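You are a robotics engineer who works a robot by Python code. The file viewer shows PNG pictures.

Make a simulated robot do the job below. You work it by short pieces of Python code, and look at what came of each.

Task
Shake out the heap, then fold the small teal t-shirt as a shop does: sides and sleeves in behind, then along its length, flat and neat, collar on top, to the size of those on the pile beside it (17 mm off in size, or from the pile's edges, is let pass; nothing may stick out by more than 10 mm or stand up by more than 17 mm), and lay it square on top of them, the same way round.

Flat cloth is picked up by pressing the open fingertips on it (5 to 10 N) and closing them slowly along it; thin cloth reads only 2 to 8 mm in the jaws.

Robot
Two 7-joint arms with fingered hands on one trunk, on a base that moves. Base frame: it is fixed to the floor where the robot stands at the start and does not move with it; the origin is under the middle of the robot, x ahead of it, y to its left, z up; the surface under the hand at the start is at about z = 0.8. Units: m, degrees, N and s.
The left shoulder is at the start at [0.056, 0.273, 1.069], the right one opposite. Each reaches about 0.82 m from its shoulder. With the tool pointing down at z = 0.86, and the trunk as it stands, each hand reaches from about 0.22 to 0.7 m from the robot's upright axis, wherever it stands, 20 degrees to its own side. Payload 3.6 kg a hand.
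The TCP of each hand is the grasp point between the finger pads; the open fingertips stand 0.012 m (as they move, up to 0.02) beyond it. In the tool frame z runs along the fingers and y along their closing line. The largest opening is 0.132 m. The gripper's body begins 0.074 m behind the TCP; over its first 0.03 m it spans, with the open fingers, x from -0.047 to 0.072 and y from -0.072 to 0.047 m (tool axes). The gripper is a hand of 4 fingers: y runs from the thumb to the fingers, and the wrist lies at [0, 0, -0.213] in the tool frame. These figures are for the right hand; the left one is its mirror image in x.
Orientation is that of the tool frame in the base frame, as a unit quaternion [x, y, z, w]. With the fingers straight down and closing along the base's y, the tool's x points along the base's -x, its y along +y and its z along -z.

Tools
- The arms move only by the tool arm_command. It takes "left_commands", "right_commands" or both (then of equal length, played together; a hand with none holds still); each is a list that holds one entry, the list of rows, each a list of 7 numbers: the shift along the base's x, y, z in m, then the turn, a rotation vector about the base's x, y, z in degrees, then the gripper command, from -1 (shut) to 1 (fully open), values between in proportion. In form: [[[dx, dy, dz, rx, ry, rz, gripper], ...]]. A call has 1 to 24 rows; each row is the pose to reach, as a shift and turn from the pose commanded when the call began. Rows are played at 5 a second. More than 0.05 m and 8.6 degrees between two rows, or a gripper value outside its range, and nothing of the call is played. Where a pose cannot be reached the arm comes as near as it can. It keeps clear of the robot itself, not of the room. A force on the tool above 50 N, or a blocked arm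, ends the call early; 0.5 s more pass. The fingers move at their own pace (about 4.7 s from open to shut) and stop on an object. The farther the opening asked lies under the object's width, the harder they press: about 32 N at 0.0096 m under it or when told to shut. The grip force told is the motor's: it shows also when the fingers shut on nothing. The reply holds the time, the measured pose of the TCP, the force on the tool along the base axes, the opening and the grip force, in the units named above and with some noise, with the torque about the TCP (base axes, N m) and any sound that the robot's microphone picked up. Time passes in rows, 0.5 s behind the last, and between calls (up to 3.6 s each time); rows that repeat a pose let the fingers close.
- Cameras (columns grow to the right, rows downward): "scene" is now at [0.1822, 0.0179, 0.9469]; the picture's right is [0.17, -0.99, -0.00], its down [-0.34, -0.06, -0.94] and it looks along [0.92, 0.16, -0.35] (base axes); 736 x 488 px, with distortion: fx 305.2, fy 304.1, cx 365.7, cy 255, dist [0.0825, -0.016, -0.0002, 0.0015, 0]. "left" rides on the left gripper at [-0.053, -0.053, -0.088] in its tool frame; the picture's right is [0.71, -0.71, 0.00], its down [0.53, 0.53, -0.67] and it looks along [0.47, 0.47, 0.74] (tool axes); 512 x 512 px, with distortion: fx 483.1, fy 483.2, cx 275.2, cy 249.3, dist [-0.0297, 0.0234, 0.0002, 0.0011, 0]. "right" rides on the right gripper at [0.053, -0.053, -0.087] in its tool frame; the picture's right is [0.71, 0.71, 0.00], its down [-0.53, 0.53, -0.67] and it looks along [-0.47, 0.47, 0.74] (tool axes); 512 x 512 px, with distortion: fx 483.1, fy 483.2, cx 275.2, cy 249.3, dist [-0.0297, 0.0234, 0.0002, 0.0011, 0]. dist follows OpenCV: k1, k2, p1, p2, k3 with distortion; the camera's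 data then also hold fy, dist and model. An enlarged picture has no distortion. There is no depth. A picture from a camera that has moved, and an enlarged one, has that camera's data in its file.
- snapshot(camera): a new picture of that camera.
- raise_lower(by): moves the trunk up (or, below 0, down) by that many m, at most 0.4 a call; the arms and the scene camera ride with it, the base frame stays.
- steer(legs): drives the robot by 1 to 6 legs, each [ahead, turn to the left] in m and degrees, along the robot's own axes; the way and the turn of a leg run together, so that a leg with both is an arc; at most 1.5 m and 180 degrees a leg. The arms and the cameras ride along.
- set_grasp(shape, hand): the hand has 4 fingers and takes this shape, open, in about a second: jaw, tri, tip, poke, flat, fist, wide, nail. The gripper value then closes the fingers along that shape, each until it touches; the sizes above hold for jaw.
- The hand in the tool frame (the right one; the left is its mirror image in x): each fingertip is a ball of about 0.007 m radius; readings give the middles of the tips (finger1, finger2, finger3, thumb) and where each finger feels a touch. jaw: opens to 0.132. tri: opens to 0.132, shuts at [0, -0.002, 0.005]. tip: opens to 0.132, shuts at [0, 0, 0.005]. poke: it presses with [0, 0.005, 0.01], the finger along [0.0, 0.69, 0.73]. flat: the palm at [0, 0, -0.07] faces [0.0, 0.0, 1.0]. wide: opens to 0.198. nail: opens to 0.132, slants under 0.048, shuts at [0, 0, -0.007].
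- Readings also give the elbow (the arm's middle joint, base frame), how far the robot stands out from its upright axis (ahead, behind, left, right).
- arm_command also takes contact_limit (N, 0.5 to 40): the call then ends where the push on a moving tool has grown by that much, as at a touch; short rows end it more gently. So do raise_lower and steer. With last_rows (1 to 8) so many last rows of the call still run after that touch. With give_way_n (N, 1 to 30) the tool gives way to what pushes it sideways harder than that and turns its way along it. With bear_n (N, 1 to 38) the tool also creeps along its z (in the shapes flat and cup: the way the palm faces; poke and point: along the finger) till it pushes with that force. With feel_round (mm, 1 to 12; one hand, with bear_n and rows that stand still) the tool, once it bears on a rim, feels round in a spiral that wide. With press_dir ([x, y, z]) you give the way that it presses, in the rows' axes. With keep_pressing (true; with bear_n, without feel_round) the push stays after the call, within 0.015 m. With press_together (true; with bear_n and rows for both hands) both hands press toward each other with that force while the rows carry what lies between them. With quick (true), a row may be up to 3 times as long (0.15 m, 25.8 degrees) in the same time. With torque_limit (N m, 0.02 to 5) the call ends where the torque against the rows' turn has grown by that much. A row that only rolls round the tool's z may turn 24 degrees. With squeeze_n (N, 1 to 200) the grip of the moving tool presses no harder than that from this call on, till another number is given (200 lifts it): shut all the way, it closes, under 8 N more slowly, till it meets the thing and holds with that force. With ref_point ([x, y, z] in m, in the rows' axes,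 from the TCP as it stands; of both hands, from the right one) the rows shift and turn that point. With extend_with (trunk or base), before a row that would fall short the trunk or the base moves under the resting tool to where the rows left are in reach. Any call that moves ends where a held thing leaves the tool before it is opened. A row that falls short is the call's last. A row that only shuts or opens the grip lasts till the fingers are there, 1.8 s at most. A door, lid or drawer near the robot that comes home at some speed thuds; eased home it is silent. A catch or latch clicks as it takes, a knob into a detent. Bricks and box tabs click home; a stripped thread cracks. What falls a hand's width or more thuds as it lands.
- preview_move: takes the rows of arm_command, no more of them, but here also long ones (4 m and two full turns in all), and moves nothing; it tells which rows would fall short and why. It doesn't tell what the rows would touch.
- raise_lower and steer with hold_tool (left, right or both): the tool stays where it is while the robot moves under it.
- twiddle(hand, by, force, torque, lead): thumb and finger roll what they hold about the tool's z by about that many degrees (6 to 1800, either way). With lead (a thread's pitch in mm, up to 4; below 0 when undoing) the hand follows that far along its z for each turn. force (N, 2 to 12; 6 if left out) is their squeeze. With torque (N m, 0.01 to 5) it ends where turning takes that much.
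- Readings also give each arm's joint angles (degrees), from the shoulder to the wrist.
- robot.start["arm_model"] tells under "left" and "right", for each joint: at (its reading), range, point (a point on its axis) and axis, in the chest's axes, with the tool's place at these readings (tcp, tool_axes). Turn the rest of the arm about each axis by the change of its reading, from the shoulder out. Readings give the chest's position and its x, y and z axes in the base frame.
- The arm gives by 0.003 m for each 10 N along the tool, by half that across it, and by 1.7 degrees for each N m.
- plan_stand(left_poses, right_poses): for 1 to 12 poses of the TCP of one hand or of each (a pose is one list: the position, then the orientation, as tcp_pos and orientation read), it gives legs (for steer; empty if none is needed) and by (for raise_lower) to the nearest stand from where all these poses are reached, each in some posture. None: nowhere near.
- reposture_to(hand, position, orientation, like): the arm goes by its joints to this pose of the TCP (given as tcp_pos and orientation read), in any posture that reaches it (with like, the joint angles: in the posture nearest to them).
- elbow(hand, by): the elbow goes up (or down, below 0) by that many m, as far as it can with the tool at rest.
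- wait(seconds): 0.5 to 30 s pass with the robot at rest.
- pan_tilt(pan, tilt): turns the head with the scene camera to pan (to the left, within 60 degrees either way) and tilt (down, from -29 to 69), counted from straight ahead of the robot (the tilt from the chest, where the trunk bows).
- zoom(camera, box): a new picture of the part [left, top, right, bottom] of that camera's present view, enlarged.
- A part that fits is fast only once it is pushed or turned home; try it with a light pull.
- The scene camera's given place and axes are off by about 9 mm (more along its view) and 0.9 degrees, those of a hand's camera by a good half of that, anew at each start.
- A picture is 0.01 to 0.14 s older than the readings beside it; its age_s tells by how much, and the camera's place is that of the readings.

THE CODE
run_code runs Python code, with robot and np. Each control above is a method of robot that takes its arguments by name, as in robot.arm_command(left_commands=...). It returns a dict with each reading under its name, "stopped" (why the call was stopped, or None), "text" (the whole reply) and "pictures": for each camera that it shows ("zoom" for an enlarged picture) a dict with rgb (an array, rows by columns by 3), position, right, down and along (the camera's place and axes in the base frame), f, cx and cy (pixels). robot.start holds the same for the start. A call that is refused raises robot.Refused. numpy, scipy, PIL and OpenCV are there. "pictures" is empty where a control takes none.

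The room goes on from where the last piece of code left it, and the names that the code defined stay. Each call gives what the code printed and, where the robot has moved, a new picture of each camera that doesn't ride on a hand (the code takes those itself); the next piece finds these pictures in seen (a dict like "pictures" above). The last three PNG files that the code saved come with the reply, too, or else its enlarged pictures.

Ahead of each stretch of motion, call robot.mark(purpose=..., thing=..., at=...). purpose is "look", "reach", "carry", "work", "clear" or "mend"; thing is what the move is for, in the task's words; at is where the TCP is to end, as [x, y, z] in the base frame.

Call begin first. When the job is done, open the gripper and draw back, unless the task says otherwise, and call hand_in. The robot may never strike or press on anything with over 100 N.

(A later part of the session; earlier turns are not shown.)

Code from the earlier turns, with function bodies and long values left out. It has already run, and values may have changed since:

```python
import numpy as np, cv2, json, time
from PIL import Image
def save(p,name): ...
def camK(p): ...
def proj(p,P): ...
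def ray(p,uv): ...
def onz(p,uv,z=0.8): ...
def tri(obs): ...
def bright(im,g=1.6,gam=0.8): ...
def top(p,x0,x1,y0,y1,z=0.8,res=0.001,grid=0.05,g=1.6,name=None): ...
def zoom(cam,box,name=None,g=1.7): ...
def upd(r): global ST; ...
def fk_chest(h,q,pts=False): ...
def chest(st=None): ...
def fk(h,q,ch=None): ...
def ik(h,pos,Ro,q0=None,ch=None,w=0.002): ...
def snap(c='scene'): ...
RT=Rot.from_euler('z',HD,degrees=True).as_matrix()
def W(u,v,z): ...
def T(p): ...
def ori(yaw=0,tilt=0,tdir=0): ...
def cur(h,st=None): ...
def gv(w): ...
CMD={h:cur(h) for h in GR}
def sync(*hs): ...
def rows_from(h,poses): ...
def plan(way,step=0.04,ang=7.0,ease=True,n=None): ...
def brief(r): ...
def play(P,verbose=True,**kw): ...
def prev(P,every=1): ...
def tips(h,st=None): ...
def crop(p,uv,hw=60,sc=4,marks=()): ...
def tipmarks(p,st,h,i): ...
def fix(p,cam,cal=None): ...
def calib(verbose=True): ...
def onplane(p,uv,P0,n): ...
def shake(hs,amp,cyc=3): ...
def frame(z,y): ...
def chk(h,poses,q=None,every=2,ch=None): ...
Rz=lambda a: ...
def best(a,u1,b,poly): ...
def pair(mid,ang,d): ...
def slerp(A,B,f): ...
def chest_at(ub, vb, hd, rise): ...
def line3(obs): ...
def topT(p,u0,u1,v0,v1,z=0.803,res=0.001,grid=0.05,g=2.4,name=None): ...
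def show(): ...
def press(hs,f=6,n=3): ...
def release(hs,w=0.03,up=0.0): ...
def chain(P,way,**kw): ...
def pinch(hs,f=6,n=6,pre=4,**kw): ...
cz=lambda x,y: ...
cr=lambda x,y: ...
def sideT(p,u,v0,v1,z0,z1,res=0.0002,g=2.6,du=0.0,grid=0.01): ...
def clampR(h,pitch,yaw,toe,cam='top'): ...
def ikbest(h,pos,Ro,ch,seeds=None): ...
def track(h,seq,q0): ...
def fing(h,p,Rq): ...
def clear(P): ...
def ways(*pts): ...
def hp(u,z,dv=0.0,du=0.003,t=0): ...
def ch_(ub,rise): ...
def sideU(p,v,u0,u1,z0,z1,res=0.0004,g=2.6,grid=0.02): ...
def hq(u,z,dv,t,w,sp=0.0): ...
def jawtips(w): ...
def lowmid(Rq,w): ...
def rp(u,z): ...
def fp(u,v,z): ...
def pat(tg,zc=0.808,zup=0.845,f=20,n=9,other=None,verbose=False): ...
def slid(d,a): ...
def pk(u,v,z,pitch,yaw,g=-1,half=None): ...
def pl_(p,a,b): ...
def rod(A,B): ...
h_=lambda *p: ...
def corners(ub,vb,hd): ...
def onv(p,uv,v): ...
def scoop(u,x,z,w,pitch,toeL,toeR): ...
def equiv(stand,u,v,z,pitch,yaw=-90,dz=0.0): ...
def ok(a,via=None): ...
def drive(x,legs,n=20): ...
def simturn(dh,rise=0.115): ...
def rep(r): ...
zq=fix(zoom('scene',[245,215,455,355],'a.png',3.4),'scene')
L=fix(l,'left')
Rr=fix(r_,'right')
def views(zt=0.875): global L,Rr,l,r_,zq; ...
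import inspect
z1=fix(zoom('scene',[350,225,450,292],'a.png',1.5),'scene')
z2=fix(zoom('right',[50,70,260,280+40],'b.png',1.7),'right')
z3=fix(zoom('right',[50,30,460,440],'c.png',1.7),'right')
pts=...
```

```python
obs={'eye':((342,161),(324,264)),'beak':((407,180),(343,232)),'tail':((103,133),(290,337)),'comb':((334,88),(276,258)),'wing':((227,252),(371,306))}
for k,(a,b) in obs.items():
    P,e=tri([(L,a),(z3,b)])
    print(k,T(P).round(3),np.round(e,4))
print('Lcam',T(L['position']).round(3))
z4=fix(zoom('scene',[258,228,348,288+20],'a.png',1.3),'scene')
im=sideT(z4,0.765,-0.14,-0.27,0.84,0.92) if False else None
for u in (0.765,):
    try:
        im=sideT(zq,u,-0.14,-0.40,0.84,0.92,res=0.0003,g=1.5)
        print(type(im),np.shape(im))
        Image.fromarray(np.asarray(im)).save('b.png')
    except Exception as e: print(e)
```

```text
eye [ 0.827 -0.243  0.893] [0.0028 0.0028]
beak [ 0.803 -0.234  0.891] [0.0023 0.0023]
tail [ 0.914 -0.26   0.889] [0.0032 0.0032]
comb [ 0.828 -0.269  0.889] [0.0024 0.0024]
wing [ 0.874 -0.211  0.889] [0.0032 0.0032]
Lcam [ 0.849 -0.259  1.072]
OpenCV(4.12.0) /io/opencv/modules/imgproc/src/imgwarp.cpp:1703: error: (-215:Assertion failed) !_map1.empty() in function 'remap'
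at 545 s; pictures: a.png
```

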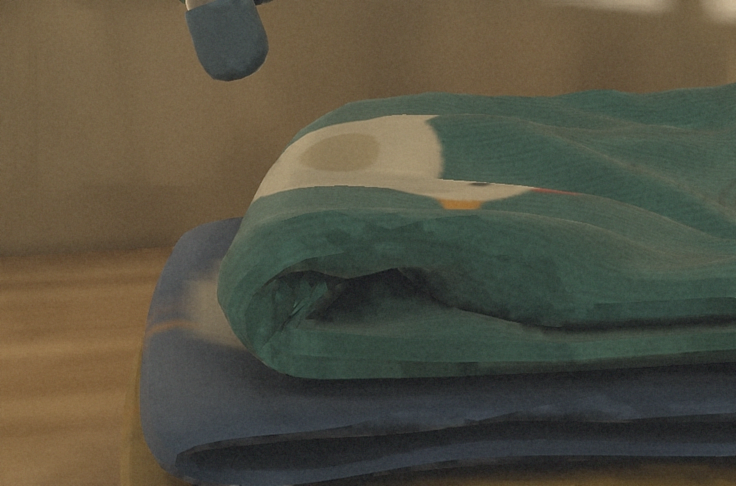

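```python
def Lp(u,v,z,yaw=-95,pitch=62,g=1.0,w=0.132):
    Rq=clampR('left',pitch,yaw,0,'top')
    o,_=lowmid(Rq,w)
    return (W(u,v,z)-o,Rq,g)
print(Lp(0.856,-0.19,0.935)[0],CMD['left'][0])
way={'left':[Lp(0.857,-0.193,0.900,-98),Lp(0.857,-0.201,0.887,-97.5),Lp(0.857,-0.210,0.884,-96.5),Lp(0.857,-0.218,0.883,-95.5)]}
robot.mark(purpose='mend',thing='teal t-shirt: roll its fold so that the collar half covers the hem',at=[float(x) for x in way['left'][-1][0]])
P=plan(way,step=0.006,ang=2)
print(len(P['left']))
r=prev(P)
```

```text
[ 0.87515193 -0.1213599   0.96364829] [ 0.87515193 -0.1213599   0.96364829]
13
every row is in reach
left fingertips at the last pose, as now bent (base frame): [[0.932, -0.196, 0.931], [0.929, -0.105, 0.882], [0.826, -0.108, 0.882], [0.829, -0.2, 0.929]]
at 545 s; pictures: scene
```

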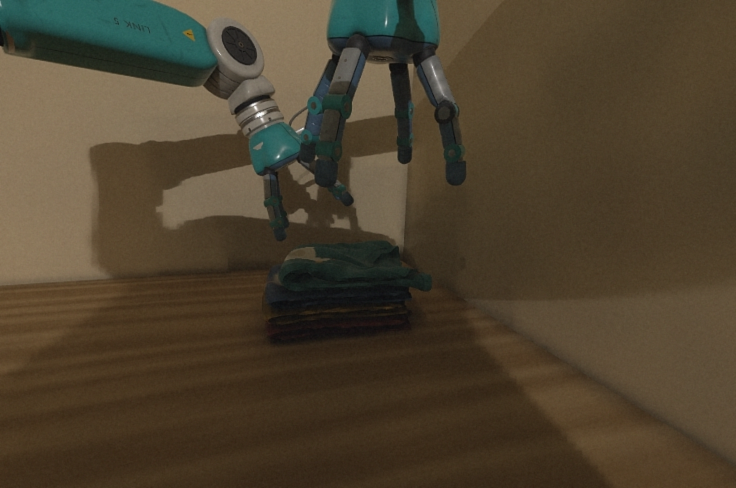

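```python
zq0=zq; Rr0=Rr
r=play(P)
views(0.875)
```

```text
t=547.6 stopped=None
 left T=[ 0.8526 -0.2616  0.9109] F=[-0.3, 1.2, 1.1] w=0.1319 gf=0.1 q=[84.9, 38.1, -71.2, 53.5, -72.7, 67.8, -87.5] elbowT=[0.68 0.06 1.11]
 right T=[ 0.6451 -0.2609  1.0292] F=[-0.1, 0.0, -0.2] w=0.1317 gf=0.1 q=[133.3, 21.7, -106.9, 80.1, 128.1, -63.5, 1.7] elbowT=[ 0.38 -0.43  1.31]
 > left joints allow a turn about the tool's z of: [80.0, -270.0]
 chest [ 0.217 -0.125  1.095]
at 549 s; pictures: scene, a.png, b.png, c.png
```

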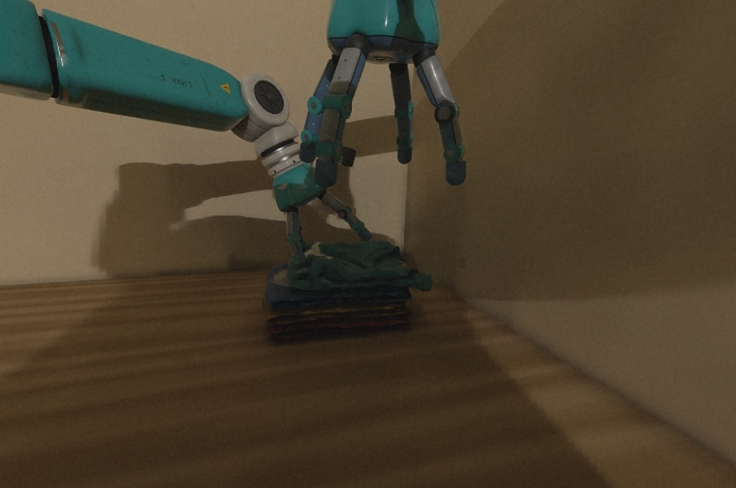

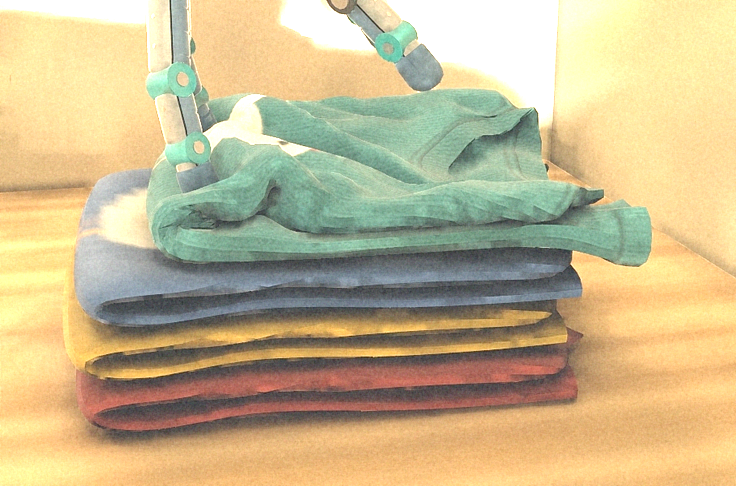

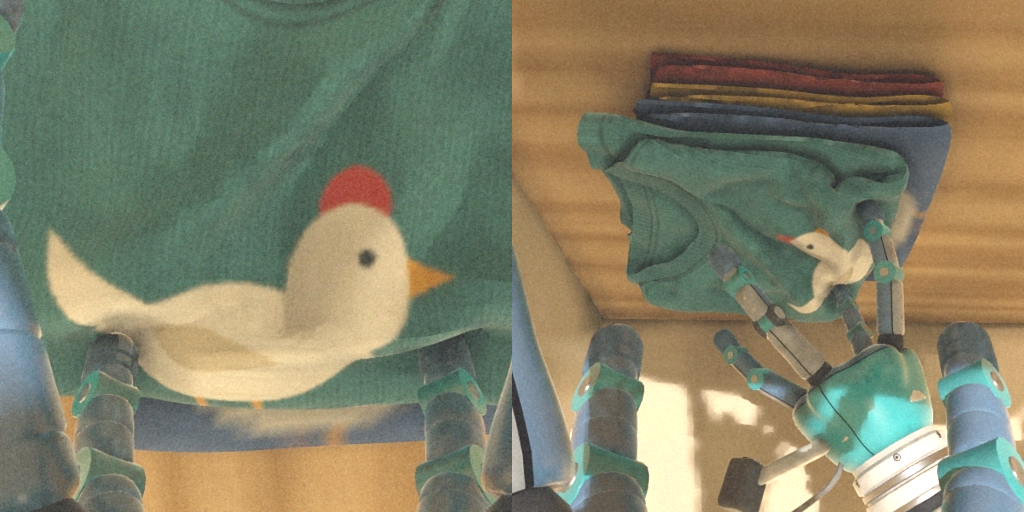

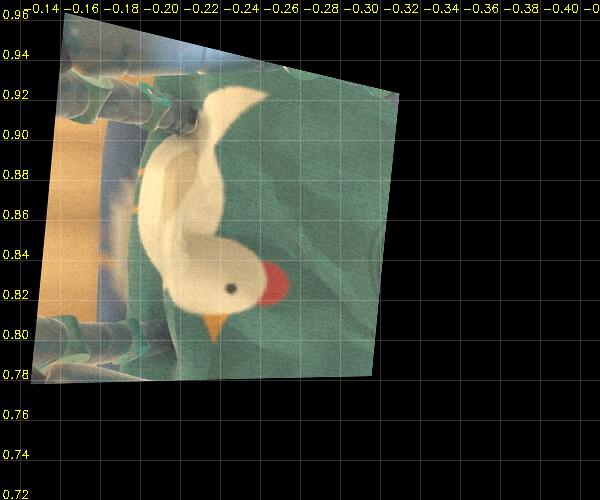

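```python
robot.mark(purpose='work',thing='teal t-shirt: press its fold flat',at=[float(x) for x in CMD['left'][0]-np.array([0,0,0.01])])
p,Rq,=CMD['left']
P={'left':[(p,Rq,1.0)]*7}
r=play(P,bear_n=14,press_dir=[0,0,-1])
print(np.round([T(t) for t in tips('left')],4))
print(T(CMD['left'][0]))
z4=fix(zoom('scene',[258,228,348,308],'a.png',1.5),'scene')
z5=fix(zoom('right',[220,80,480,340],'b.png',1.7),'right')
```

```text
t=551.0 stopped=None
 left T=[ 0.8521 -0.2611  0.9047] F=[0.6, 0.9, 13.3] w=0.1317 gf=0.1 q=[84.6, 37.5, -71.5, 52.8, -72.9, 67.7, -87.8] elbowT=[0.68 0.06 1.1 ]
 right T=[ 0.6446 -0.2608  1.0295] F=[0.0, -0.1, -0.2] w=0.1317 gf=0.0 q=[133.3, 21.7, -106.9, 80.1, 128.1, -63.5, 1.7] elbowT=[ 0.38 -0.43  1.31]
 > left joints allow a turn about the tool's z of: [80.0, -270.0]
 chest [ 0.216 -0.125  1.096]
[[ 0.8983 -0.315   0.9243]
 [ 0.9077 -0.2227  0.877 ]
 [ 0.8049 -0.2126  0.8766]
 [ 0.7956 -0.3041  0.9229]]
[ 0.85206598 -0.26111715  0.9047    ]
at 551 s; pictures: scene, a.png, b.png
```

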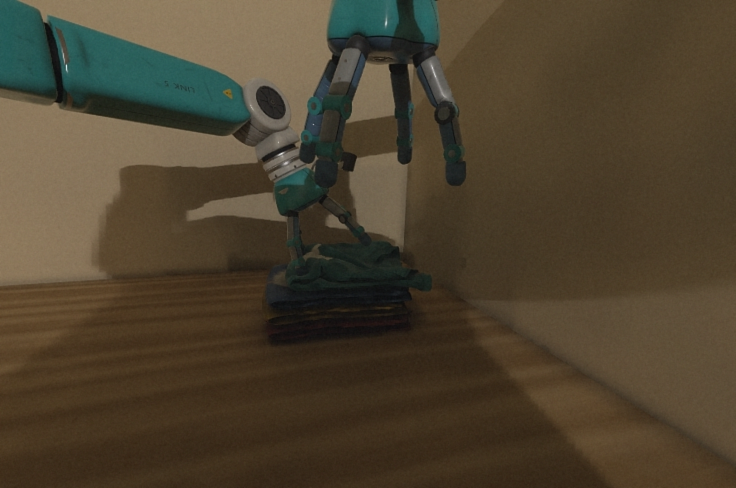

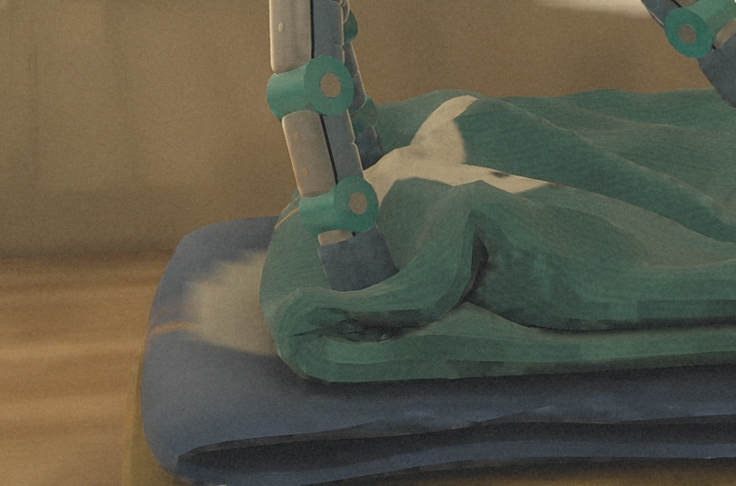

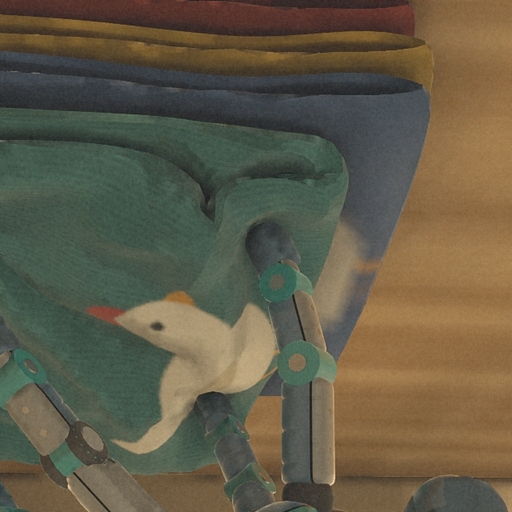

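```python
zm=0.877
A=np.array([0.8563,-0.2177,-95.5]); B=np.array([0.840,-0.178,-89.5])
def Lf(f,z=zm):
    x=A+(B-A)*f
    return Lp(x[0],x[1],z,x[2])
p,Rq=CMD['left']
tgt=Lf(0.35)
robot.mark(purpose='mend',thing='teal t-shirt: slide it square on the pile',at=[float(x) for x in Lf(1.0)[0]])
P={'left':[(p,Rq,1.0)]*3}
P2=plan({'left':[(np.r_[tgt[0][:2],p[2]],tgt[1],1.0)]},step=0.003,ang=1)
P['left']+=P2['left']
print(len(P['left']))
r=play(P,bear_n=3,press_dir=[0,0,-1])
print(np.round([T(t) for t in tips('left')],4))
views(0.875)
```

```text
9
t=553.3 stopped=None
 left T=[ 0.8486 -0.2481  0.9064] F=[1.1, -0.3, 2.6] w=0.1313 gf=0.0 q=[83.0, 42.2, -71.2, 60.5, -73.5, 64.9, -83.5] elbowT=[0.68 0.09 1.1 ]
 right T=[ 0.6453 -0.2607  1.0292] F=[-0.3, 0.0, -0.2] w=0.1317 gf=0.1 q=[133.3, 21.7, -106.9, 80.1, 128.1, -63.5, 1.7] elbowT=[ 0.38 -0.43  1.31]
 > left joints allow a turn about the tool's z of: [90.0, -290.0]
 chest [ 0.217 -0.125  1.096]
[[ 0.8967 -0.2998  0.9274]
 [ 0.902  -0.2099  0.8776]
 [ 0.7998 -0.202   0.8771]
 [ 0.7937 -0.2924  0.926 ]]
at 554 s; pictures: scene, a.png, b.png, c.png
```

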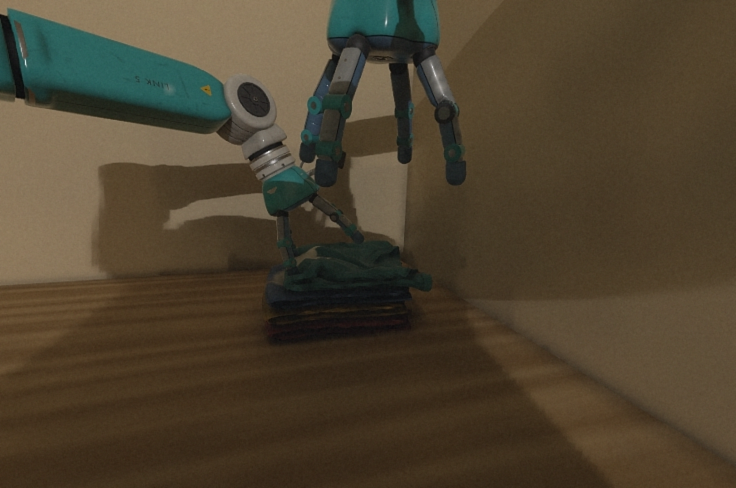

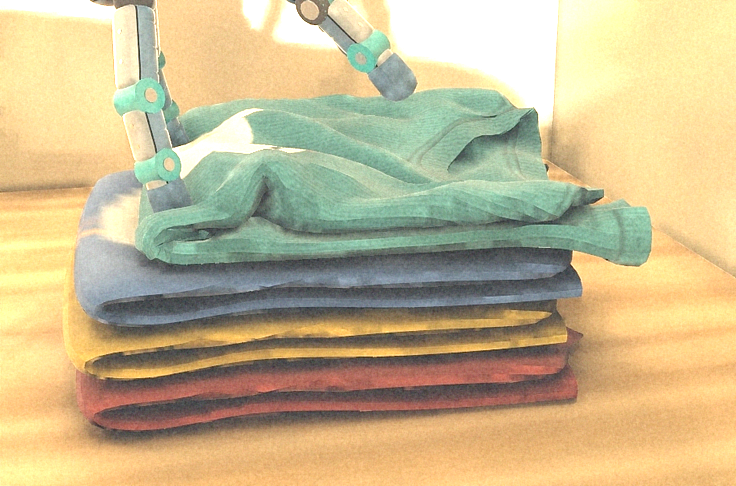

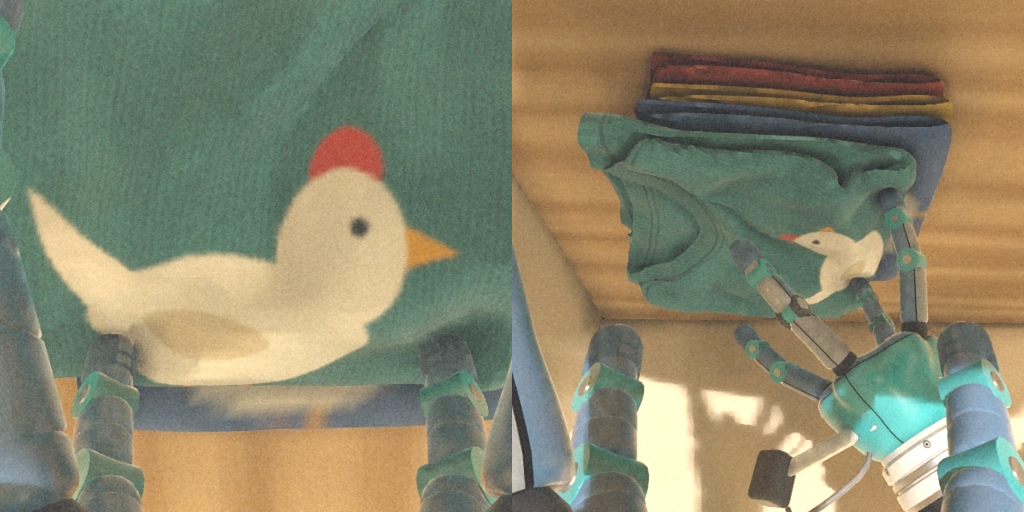

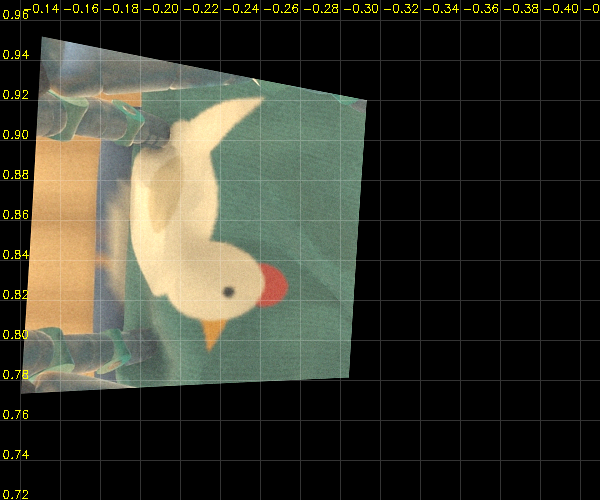

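```python
p,Rq=CMD['left']
tgt=Lf(0.75)
P=plan({'left':[(np.r_[tgt[0][:2],p[2]],tgt[1],1.0)]},step=0.003,ang=1)
print(len(P['left']))
r=play(P,bear_n=2.5,press_dir=[0,0,-1])
print(np.round([T(t) for t in tips('left')],4))
views(0.875)
```

```text
7
t=555.4 stopped=None
 left T=[ 0.8432 -0.2303  0.904 ] F=[0.7, -0.4, 1.2] w=0.1317 gf=0.0 q=[82.1, 46.3, -72.0, 67.1, -75.0, 63.5, -78.0] elbowT=[0.68 0.11 1.11]
 right T=[ 0.6453 -0.2607  1.0291] F=[-0.2, 0.0, -0.3] w=0.1317 gf=0.1 q=[133.3, 21.7, -106.9, 80.1, 128.1, -63.5, 1.7] elbowT=[ 0.38 -0.43  1.31]
 > left joints allow a turn about the tool's z of: [90.0, -290.0]
 chest [ 0.217 -0.125  1.096]
[[ 0.8937 -0.28    0.9241]
 [ 0.8946 -0.1892  0.8757]
 [ 0.7921 -0.1861  0.8755]
 [ 0.7904 -0.2774  0.9231]]
at 555 s; pictures: scene, a.png, b.png, c.png
```

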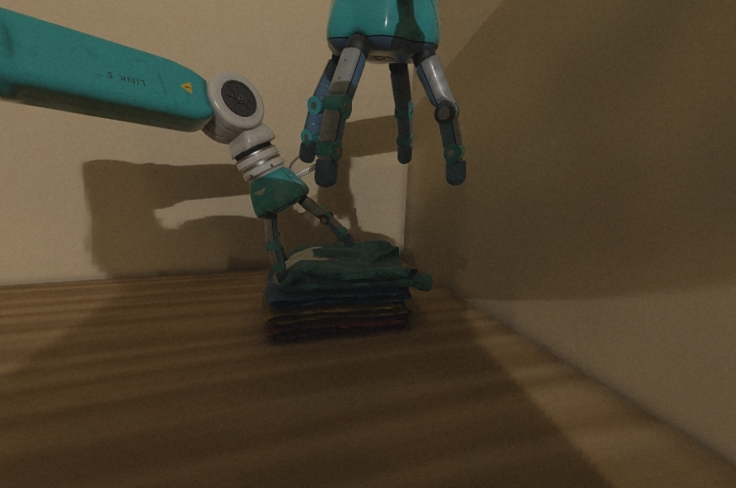

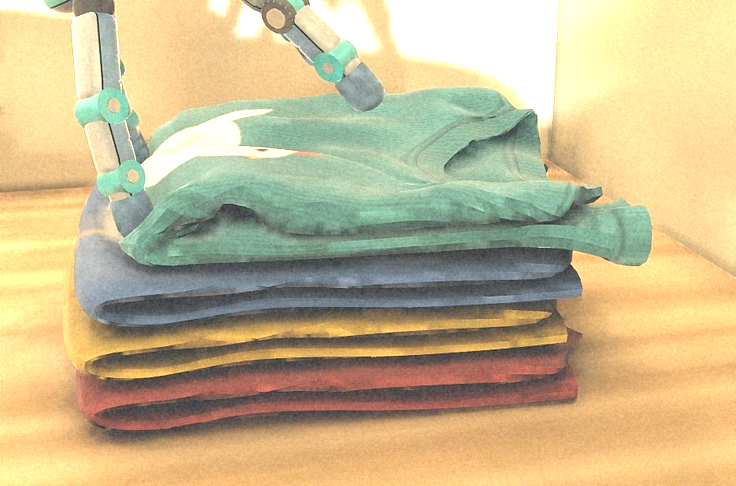

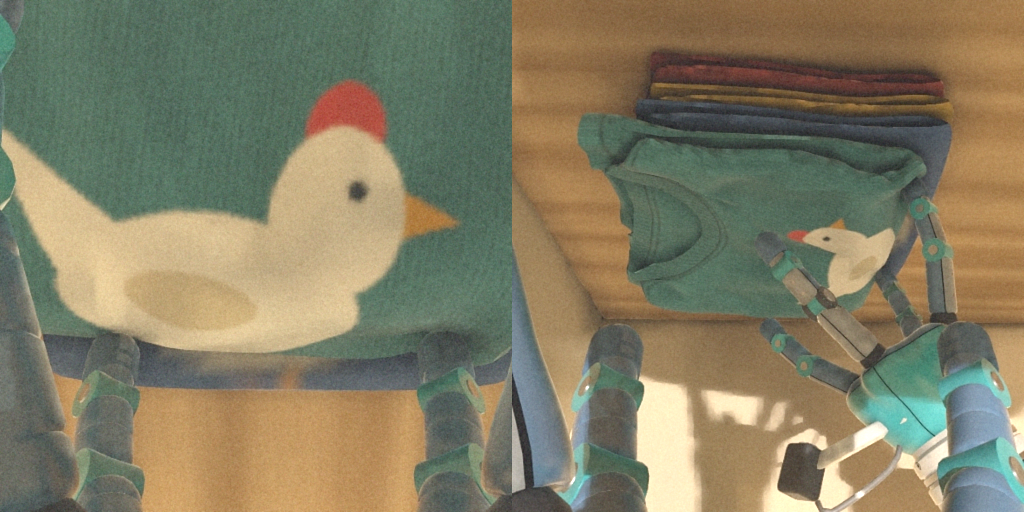

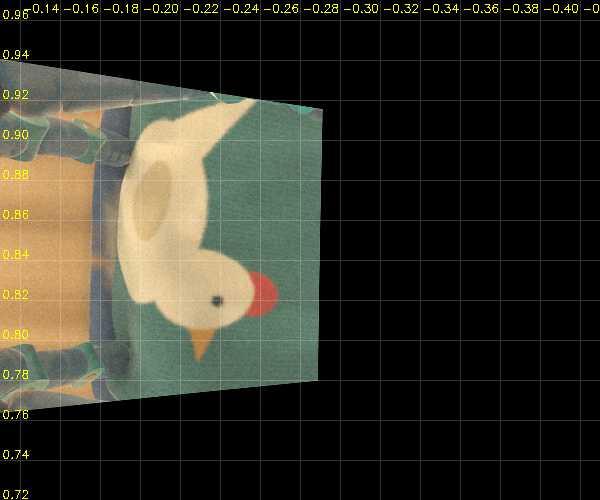

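```python
z4=fix(zoom('scene',[258,228,348,308],'a.png',1.5),'scene')
z5=fix(zoom('right',[240,100,480,340],'b.png',1.7),'right')
z6=fix(zoom('left',[0,200,512,512],'c.png',1.7),'left')
```

```text
at 555 s; pictures: a.png, b.png, c.png
```

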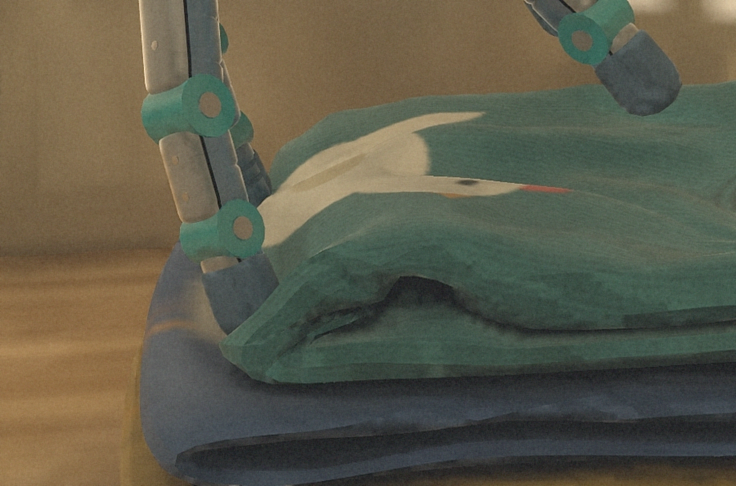

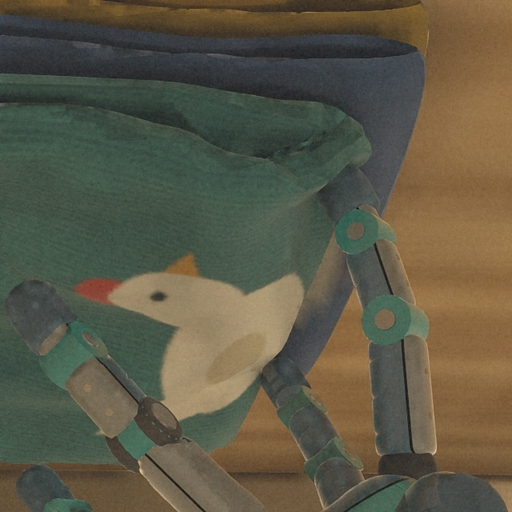

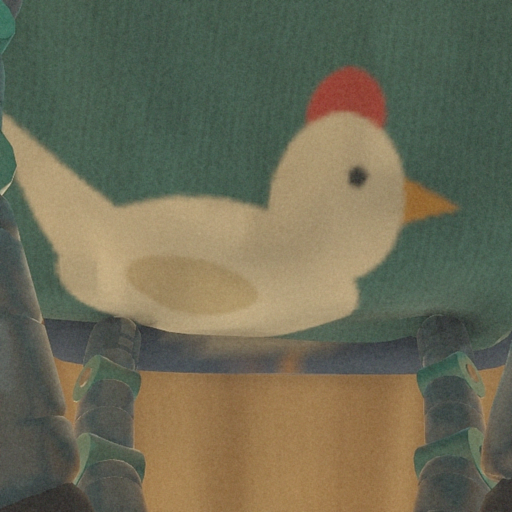

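```python
p,Rq=CMD['left']
tgt=Lf(1.0)
P=plan({'left':[(np.r_[tgt[0][:2],p[2]],tgt[1],1.0)]},step=0.0025,ang=1)
P['left']=[(p,Rq,1.0)]*2+P['left']
print(len(P['left']))
r=play(P,bear_n=4,press_dir=[0,0,-1])
print(np.round([T(t) for t in tips('left')],4))
views(0.875)
```

```text
7
t=557.2 stopped=None
 left T=[ 0.8406 -0.2218  0.8995] F=[0.5, 0.1, 1.5] w=0.1313 gf=0.1 q=[81.6, 48.1, -72.7, 70.2, -76.3, 62.4, -75.1] elbowT=[0.68 0.12 1.11]
 right T=[ 0.6453 -0.2608  1.0291] F=[-0.2, 0.3, -0.1] w=0.1317 gf=0.0 q=[133.3, 21.7, -106.9, 80.1, 128.1, -63.5, 1.7] elbowT=[ 0.38 -0.43  1.31]
 > left joints allow a turn about the tool's z of: [90.0, -290.0]
 chest [ 0.217 -0.125  1.096]
[[ 0.8923 -0.2705  0.9193]
 [ 0.8912 -0.1792  0.872 ]
 [ 0.7887 -0.1785  0.8713]
 [ 0.789  -0.2704  0.9177]]
at 557 s; pictures: scene, a.png, b.png, c.png
```

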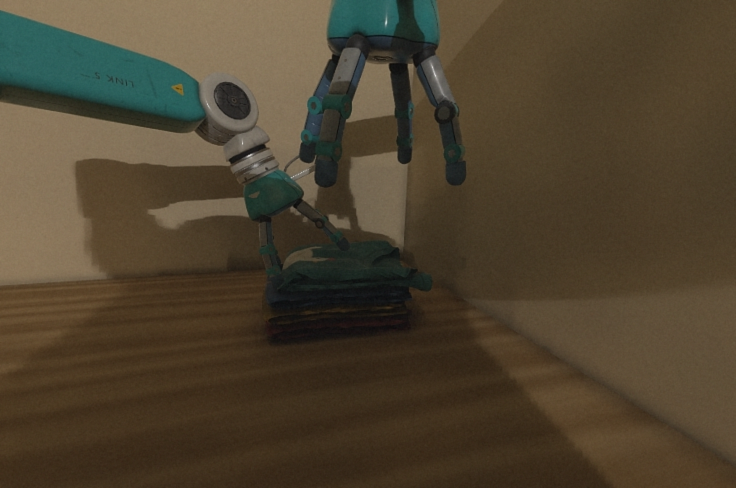

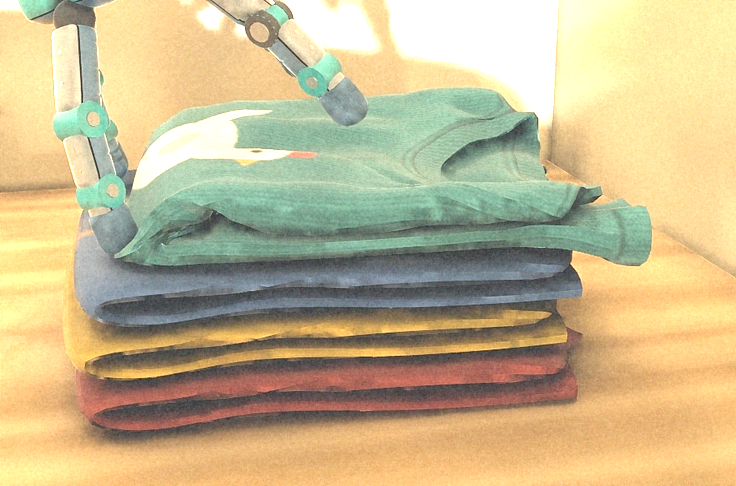

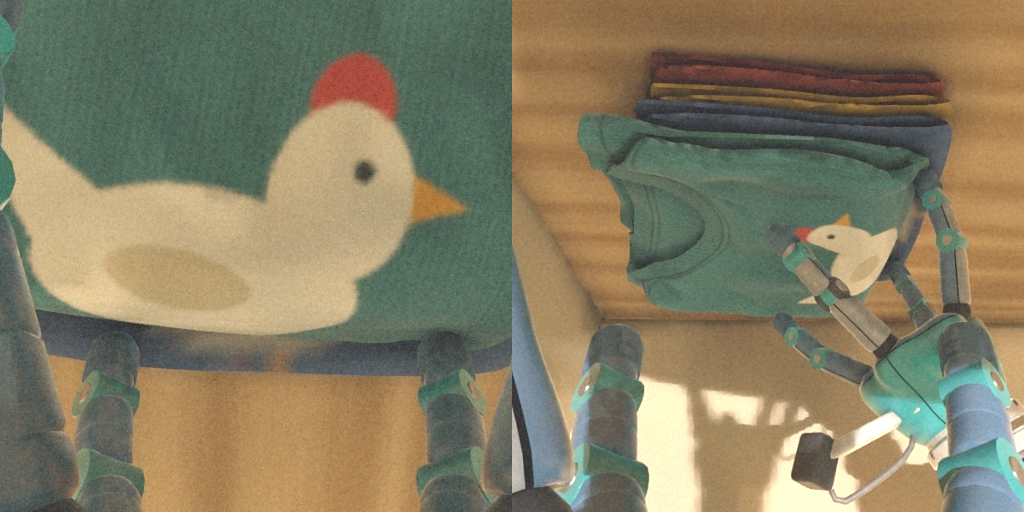

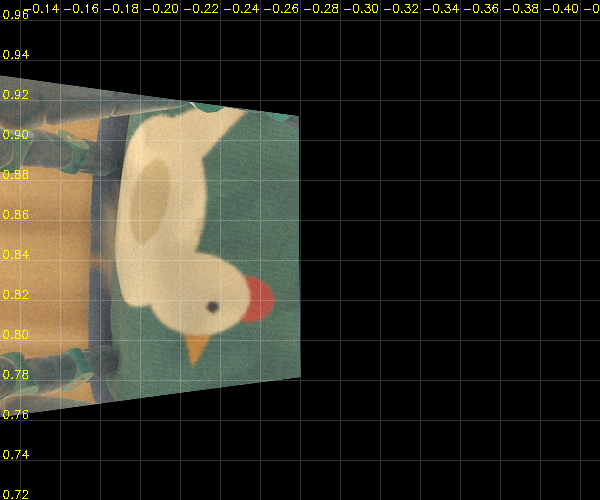

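```python
for w in (0.132,0.09,0.05,0.03,0.012,0.0): print(w,jawtips(w)[1].round(4))
way={'left':[Lp(0.846,-0.170,0.884,-91,60,gv(0.11),0.11),Lp(0.856,-0.166,0.886,-94,58,gv(0.07),0.07),Lp(0.860,-0.167,0.880,-95,57,gv(0.05),0.05),Lp(0.860,-0.169,0.873,-95,57,gv(0.05),0.05)]}
robot.mark(purpose='mend',thing='teal t-shirt: take hold of its fold',at=[float(x) for x in way['left'][-1][0]])
# explicit rows, the fingers close at about 0.0055 a row
rows=[]
ws=np.linspace(0.132,0.05,16)[1:]
for i,w in enumerate(ws):
    f=(i+1)/len(ws)
    z=0.872+0.014*min(1,(i+1)/3)
    rows.append(Lp(0.840+0.020*f,-0.179+0.013*min(1,(i+1)/6),z,-90-5*f,62-5*f,gv(w),w))
rows+=[Lp(0.860,-0.167,z,-95,57,gv(0.05),0.05) for z in (0.883,0.879,0.876,0.873)]
P={'left':rows}
r=play(P)
print(np.round([T(t) for t in tips('left')],4))
z4=fix(zoom('scene',[248,223,348,308],'a.png',1.5),'scene')
z5=fix(zoom('right',[240,100,480,340],'b.png',1.7),'right')
z6=fix(zoom('left',[56,100,456,500],'c.png',1.7),'left')
```

```text
0.132 [0.    0.073 0.005]
0.09 [0.    0.052 0.005]
0.05 [0.    0.032 0.005]
0.03 [0.    0.022 0.005]
0.012 [0.    0.013 0.005]
0.0 [0.    0.007 0.005]
t=561.3 stopped=None
 left T=[ 0.8582 -0.1822  0.8896] F=[-0.3, -0.1, 0.4] w=0.0498 gf=0.1 q=[75.1, 52.1, -67.1, 67.4, -69.5, 62.9, -91.5] elbowT=[0.68 0.15 1.09]
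 right T=[ 0.6454 -0.2607  1.0291] F=[-0.1, 0.2, -0.3] w=0.1317 gf=0.1 q=[133.3, 21.7, -106.9, 80.1, 128.1, -63.5, 1.7] elbowT=[ 0.38 -0.43  1.31]
 > left joints allow a turn about the tool's z of: [80.0, -300.0]
 chest [ 0.217 -0.125  1.096]
[[ 0.878  -0.2051  0.8975]
 [ 0.8817 -0.1692  0.8738]
 [ 0.8374 -0.1651  0.8741]
 [ 0.8341 -0.2017  0.898 ]]
at 561 s; pictures: scene, a.png, b.png, c.png
```

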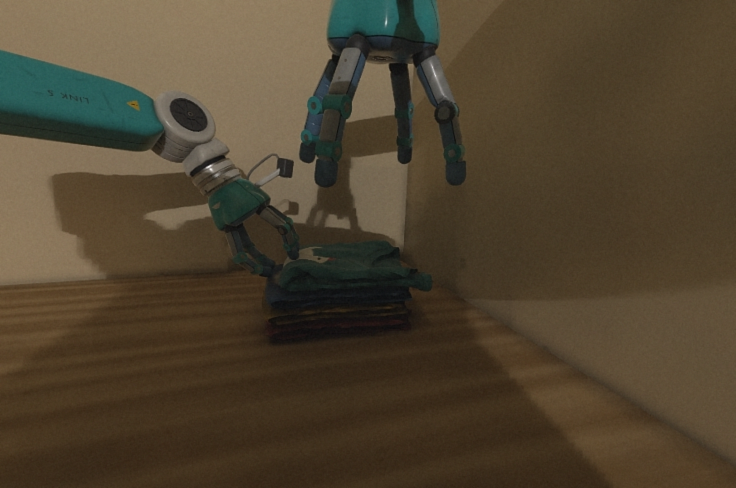

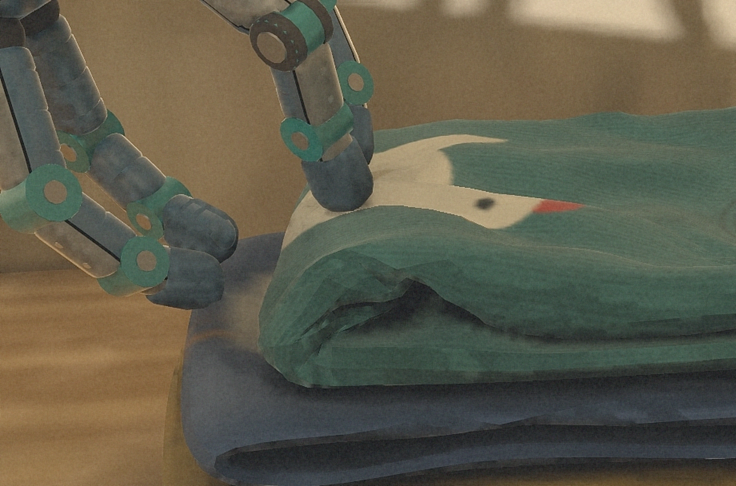

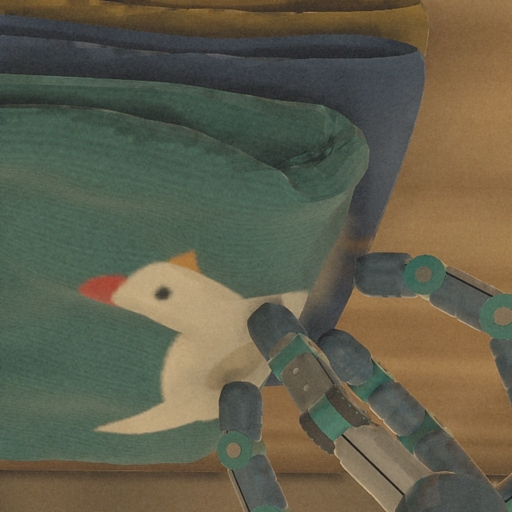

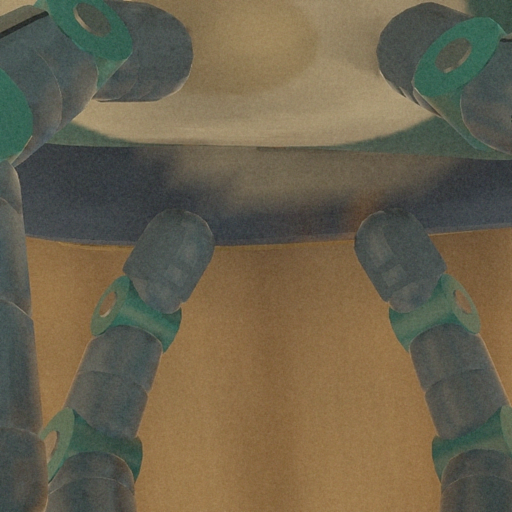

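```python
seq=[(-0.172,0.872,57,0.05),(-0.177,0.871,58,0.05),(-0.182,0.871,59,0.046),(-0.186,0.871,60,0.042),(-0.190,0.871,61,0.038),(-0.193,0.871,62,0.034),(-0.196,0.871,63,0.030),(-0.199,0.8715,64,0.026),(-0.201,0.872,64,0.022),(-0.203,0.873,64,0.018)]
rows=[Lp(0.859,v,z,-95,p,gv(w),w) for v,z,p,w in seq]
r=play({'left':rows},squeeze_n=8)
print(np.round([T(t) for t in tips('left')],4))
z4=fix(zoom('scene',[248,223,348,308],'a.png',1.5),'scene')
z5=fix(zoom('right',[240,100,480,340],'b.png',1.7),'right')
z6=fix(zoom('left',[56,100,456,500],'c.png',1.7),'left')
```

```text
t=564.1 stopped=None
 left T=[ 0.858  -0.2103  0.8834] F=[-0.6, 0.7, 1.6] w=0.0204 gf=7.9 q=[80.0, 45.2, -71.1, 61.2, -73.7, 66.2, -87.9] elbowT=[0.68 0.11 1.09]
 right T=[ 0.6452 -0.2606  1.0291] F=[-0.2, 0.0, -0.1] w=0.1317 gf=0.1 q=[133.3, 21.7, -106.9, 80.1, 128.1, -63.5, 1.7] elbowT=[ 0.38 -0.43  1.31]
 > left joints allow a turn about the tool's z of: [80.0, -270.0]
 chest [ 0.217 -0.125  1.096]
[[ 0.8642 -0.2201  0.8851]
 [ 0.8657 -0.2049  0.8781]
 [ 0.8515 -0.2038  0.8786]
 [ 0.8484 -0.2176  0.8854]]
at 564 s; pictures: scene, a.png, b.png, c.png
```

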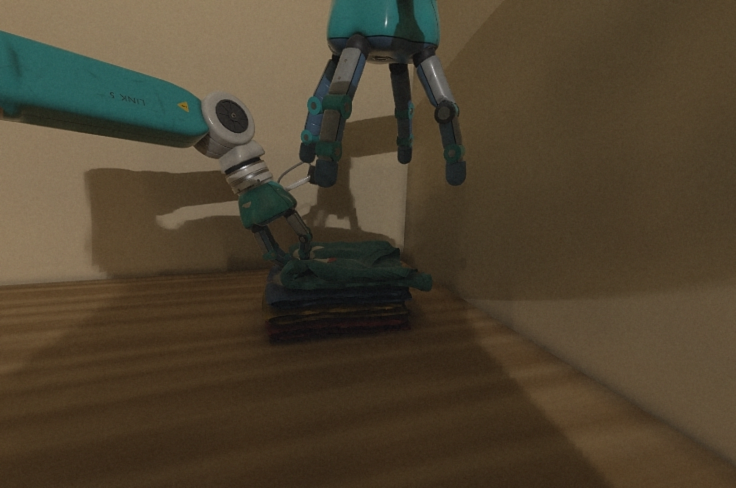

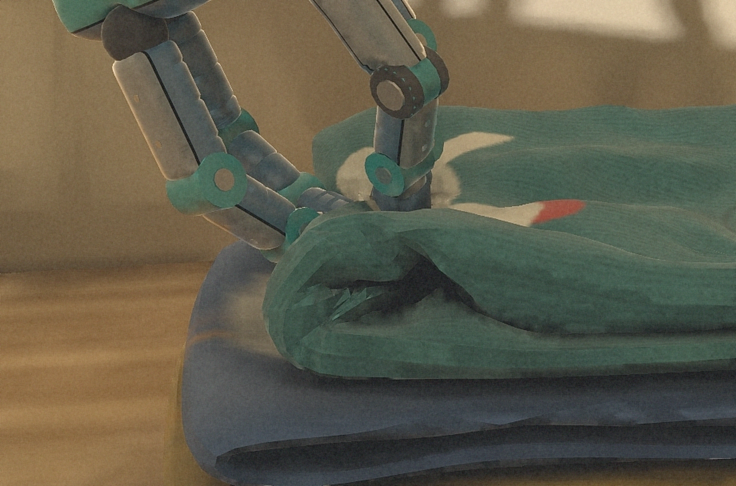

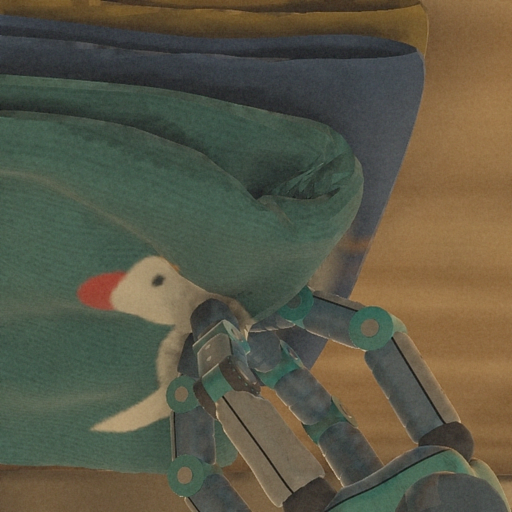

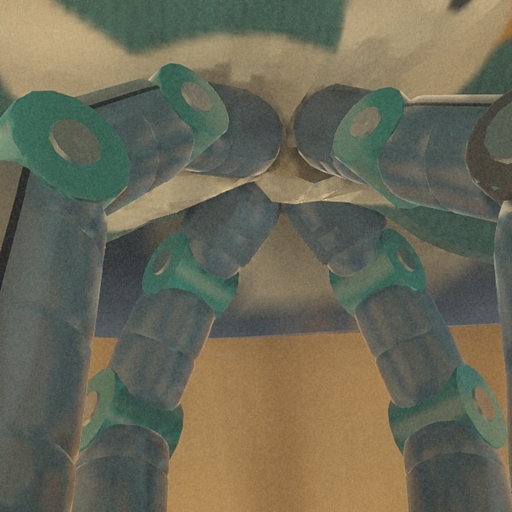

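```python
p,Rq=CMD['left']
g=gv(0.008)
robot.mark(purpose='mend',thing='teal t-shirt: slide it square on the pile',at=[float(x) for x in p+W(-0.018,0.06,0.006)-W(0,0,0)])
d=lambda du,dv,dz: RT@np.array([du,dv,dz])
print(W(0,0,0))
P=plan({'left':[(p+d(-0.001,0.004,0.004),Rq,g),(p+d(-0.009,0.038,0.007),Rz(2)@Rq,g)]},step=0.006,ang=2)
P['left']=[(p,Rq,g)]+P['left']
r=play(P,squeeze_n=10)
print(np.round([T(t) for t in tips('left')],4))
views(0.875)
```

```text
[0. 0. 0.]
t=566.3 stopped=None
 left T=[ 0.8496 -0.1729  0.8896] F=[-0.1, 0.0, -0.1] w=0.0164 gf=9.5 q=[78.0, 53.3, -70.8, 71.8, -74.2, 64.7, -83.1] elbowT=[0.68 0.15 1.1 ]
 right T=[ 0.6453 -0.2607  1.0292] F=[0.0, 0.2, -0.1] w=0.1317 gf=0.0 q=[133.3, 21.7, -106.9, 80.1, 128.1, -63.5, 1.7] elbowT=[ 0.38 -0.43  1.31]
 > left joints allow a turn about the tool's z of: [90.0, -290.0]
 chest [ 0.217 -0.125  1.096]
[[ 0.8557 -0.1812  0.8907]
 [ 0.8575 -0.1678  0.8836]
 [ 0.8428 -0.1681  0.8844]
 [ 0.8418 -0.1814  0.8907]]
at 567 s; pictures: scene, a.png, b.png, c.png
```

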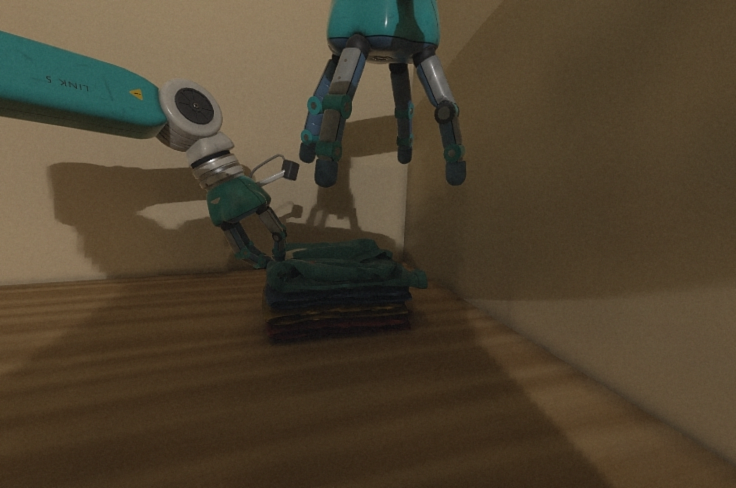

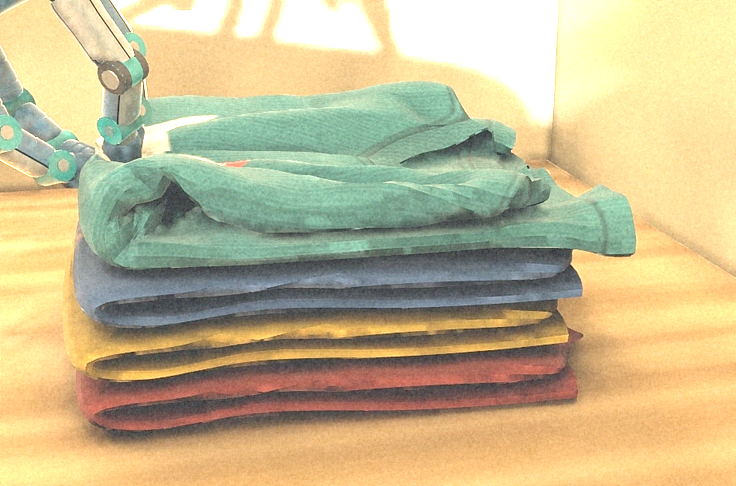

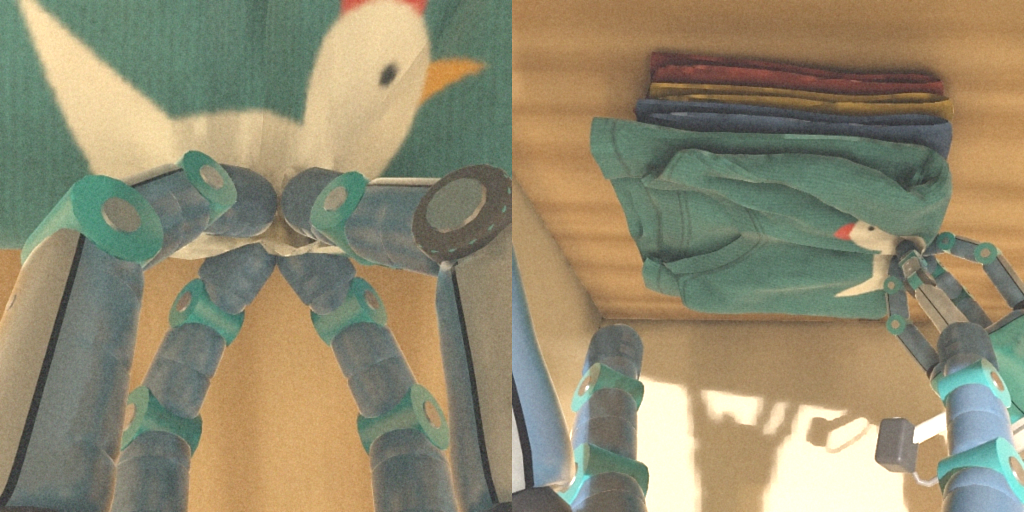

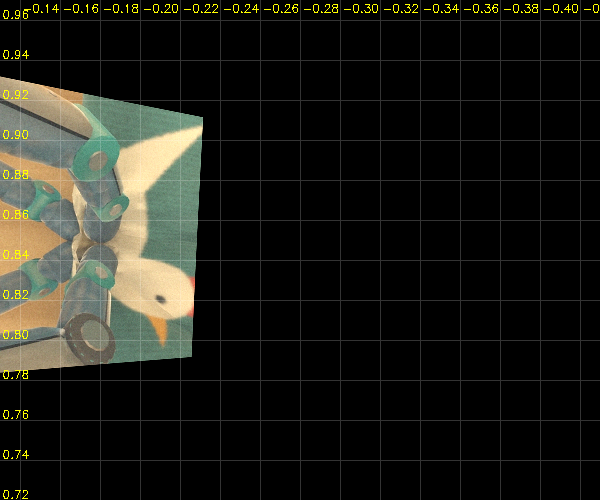

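```python
z1=fix(zoom('scene',[335,225,440,295],'a.png',1.5),'scene')
z2=fix(zoom('right',[50,90,270,320],'b.png',1.7),'right')
z3=fix(zoom('right',[50,30,460,440],None,1.7),'right')
topT(z3,0.70,1.0,-0.44,-0.12,z=0.872,res=0.0005,grid=0.02,g=1.7,name='c.png');
```

```text
at 567 s; pictures: a.png, b.png, c.png
```

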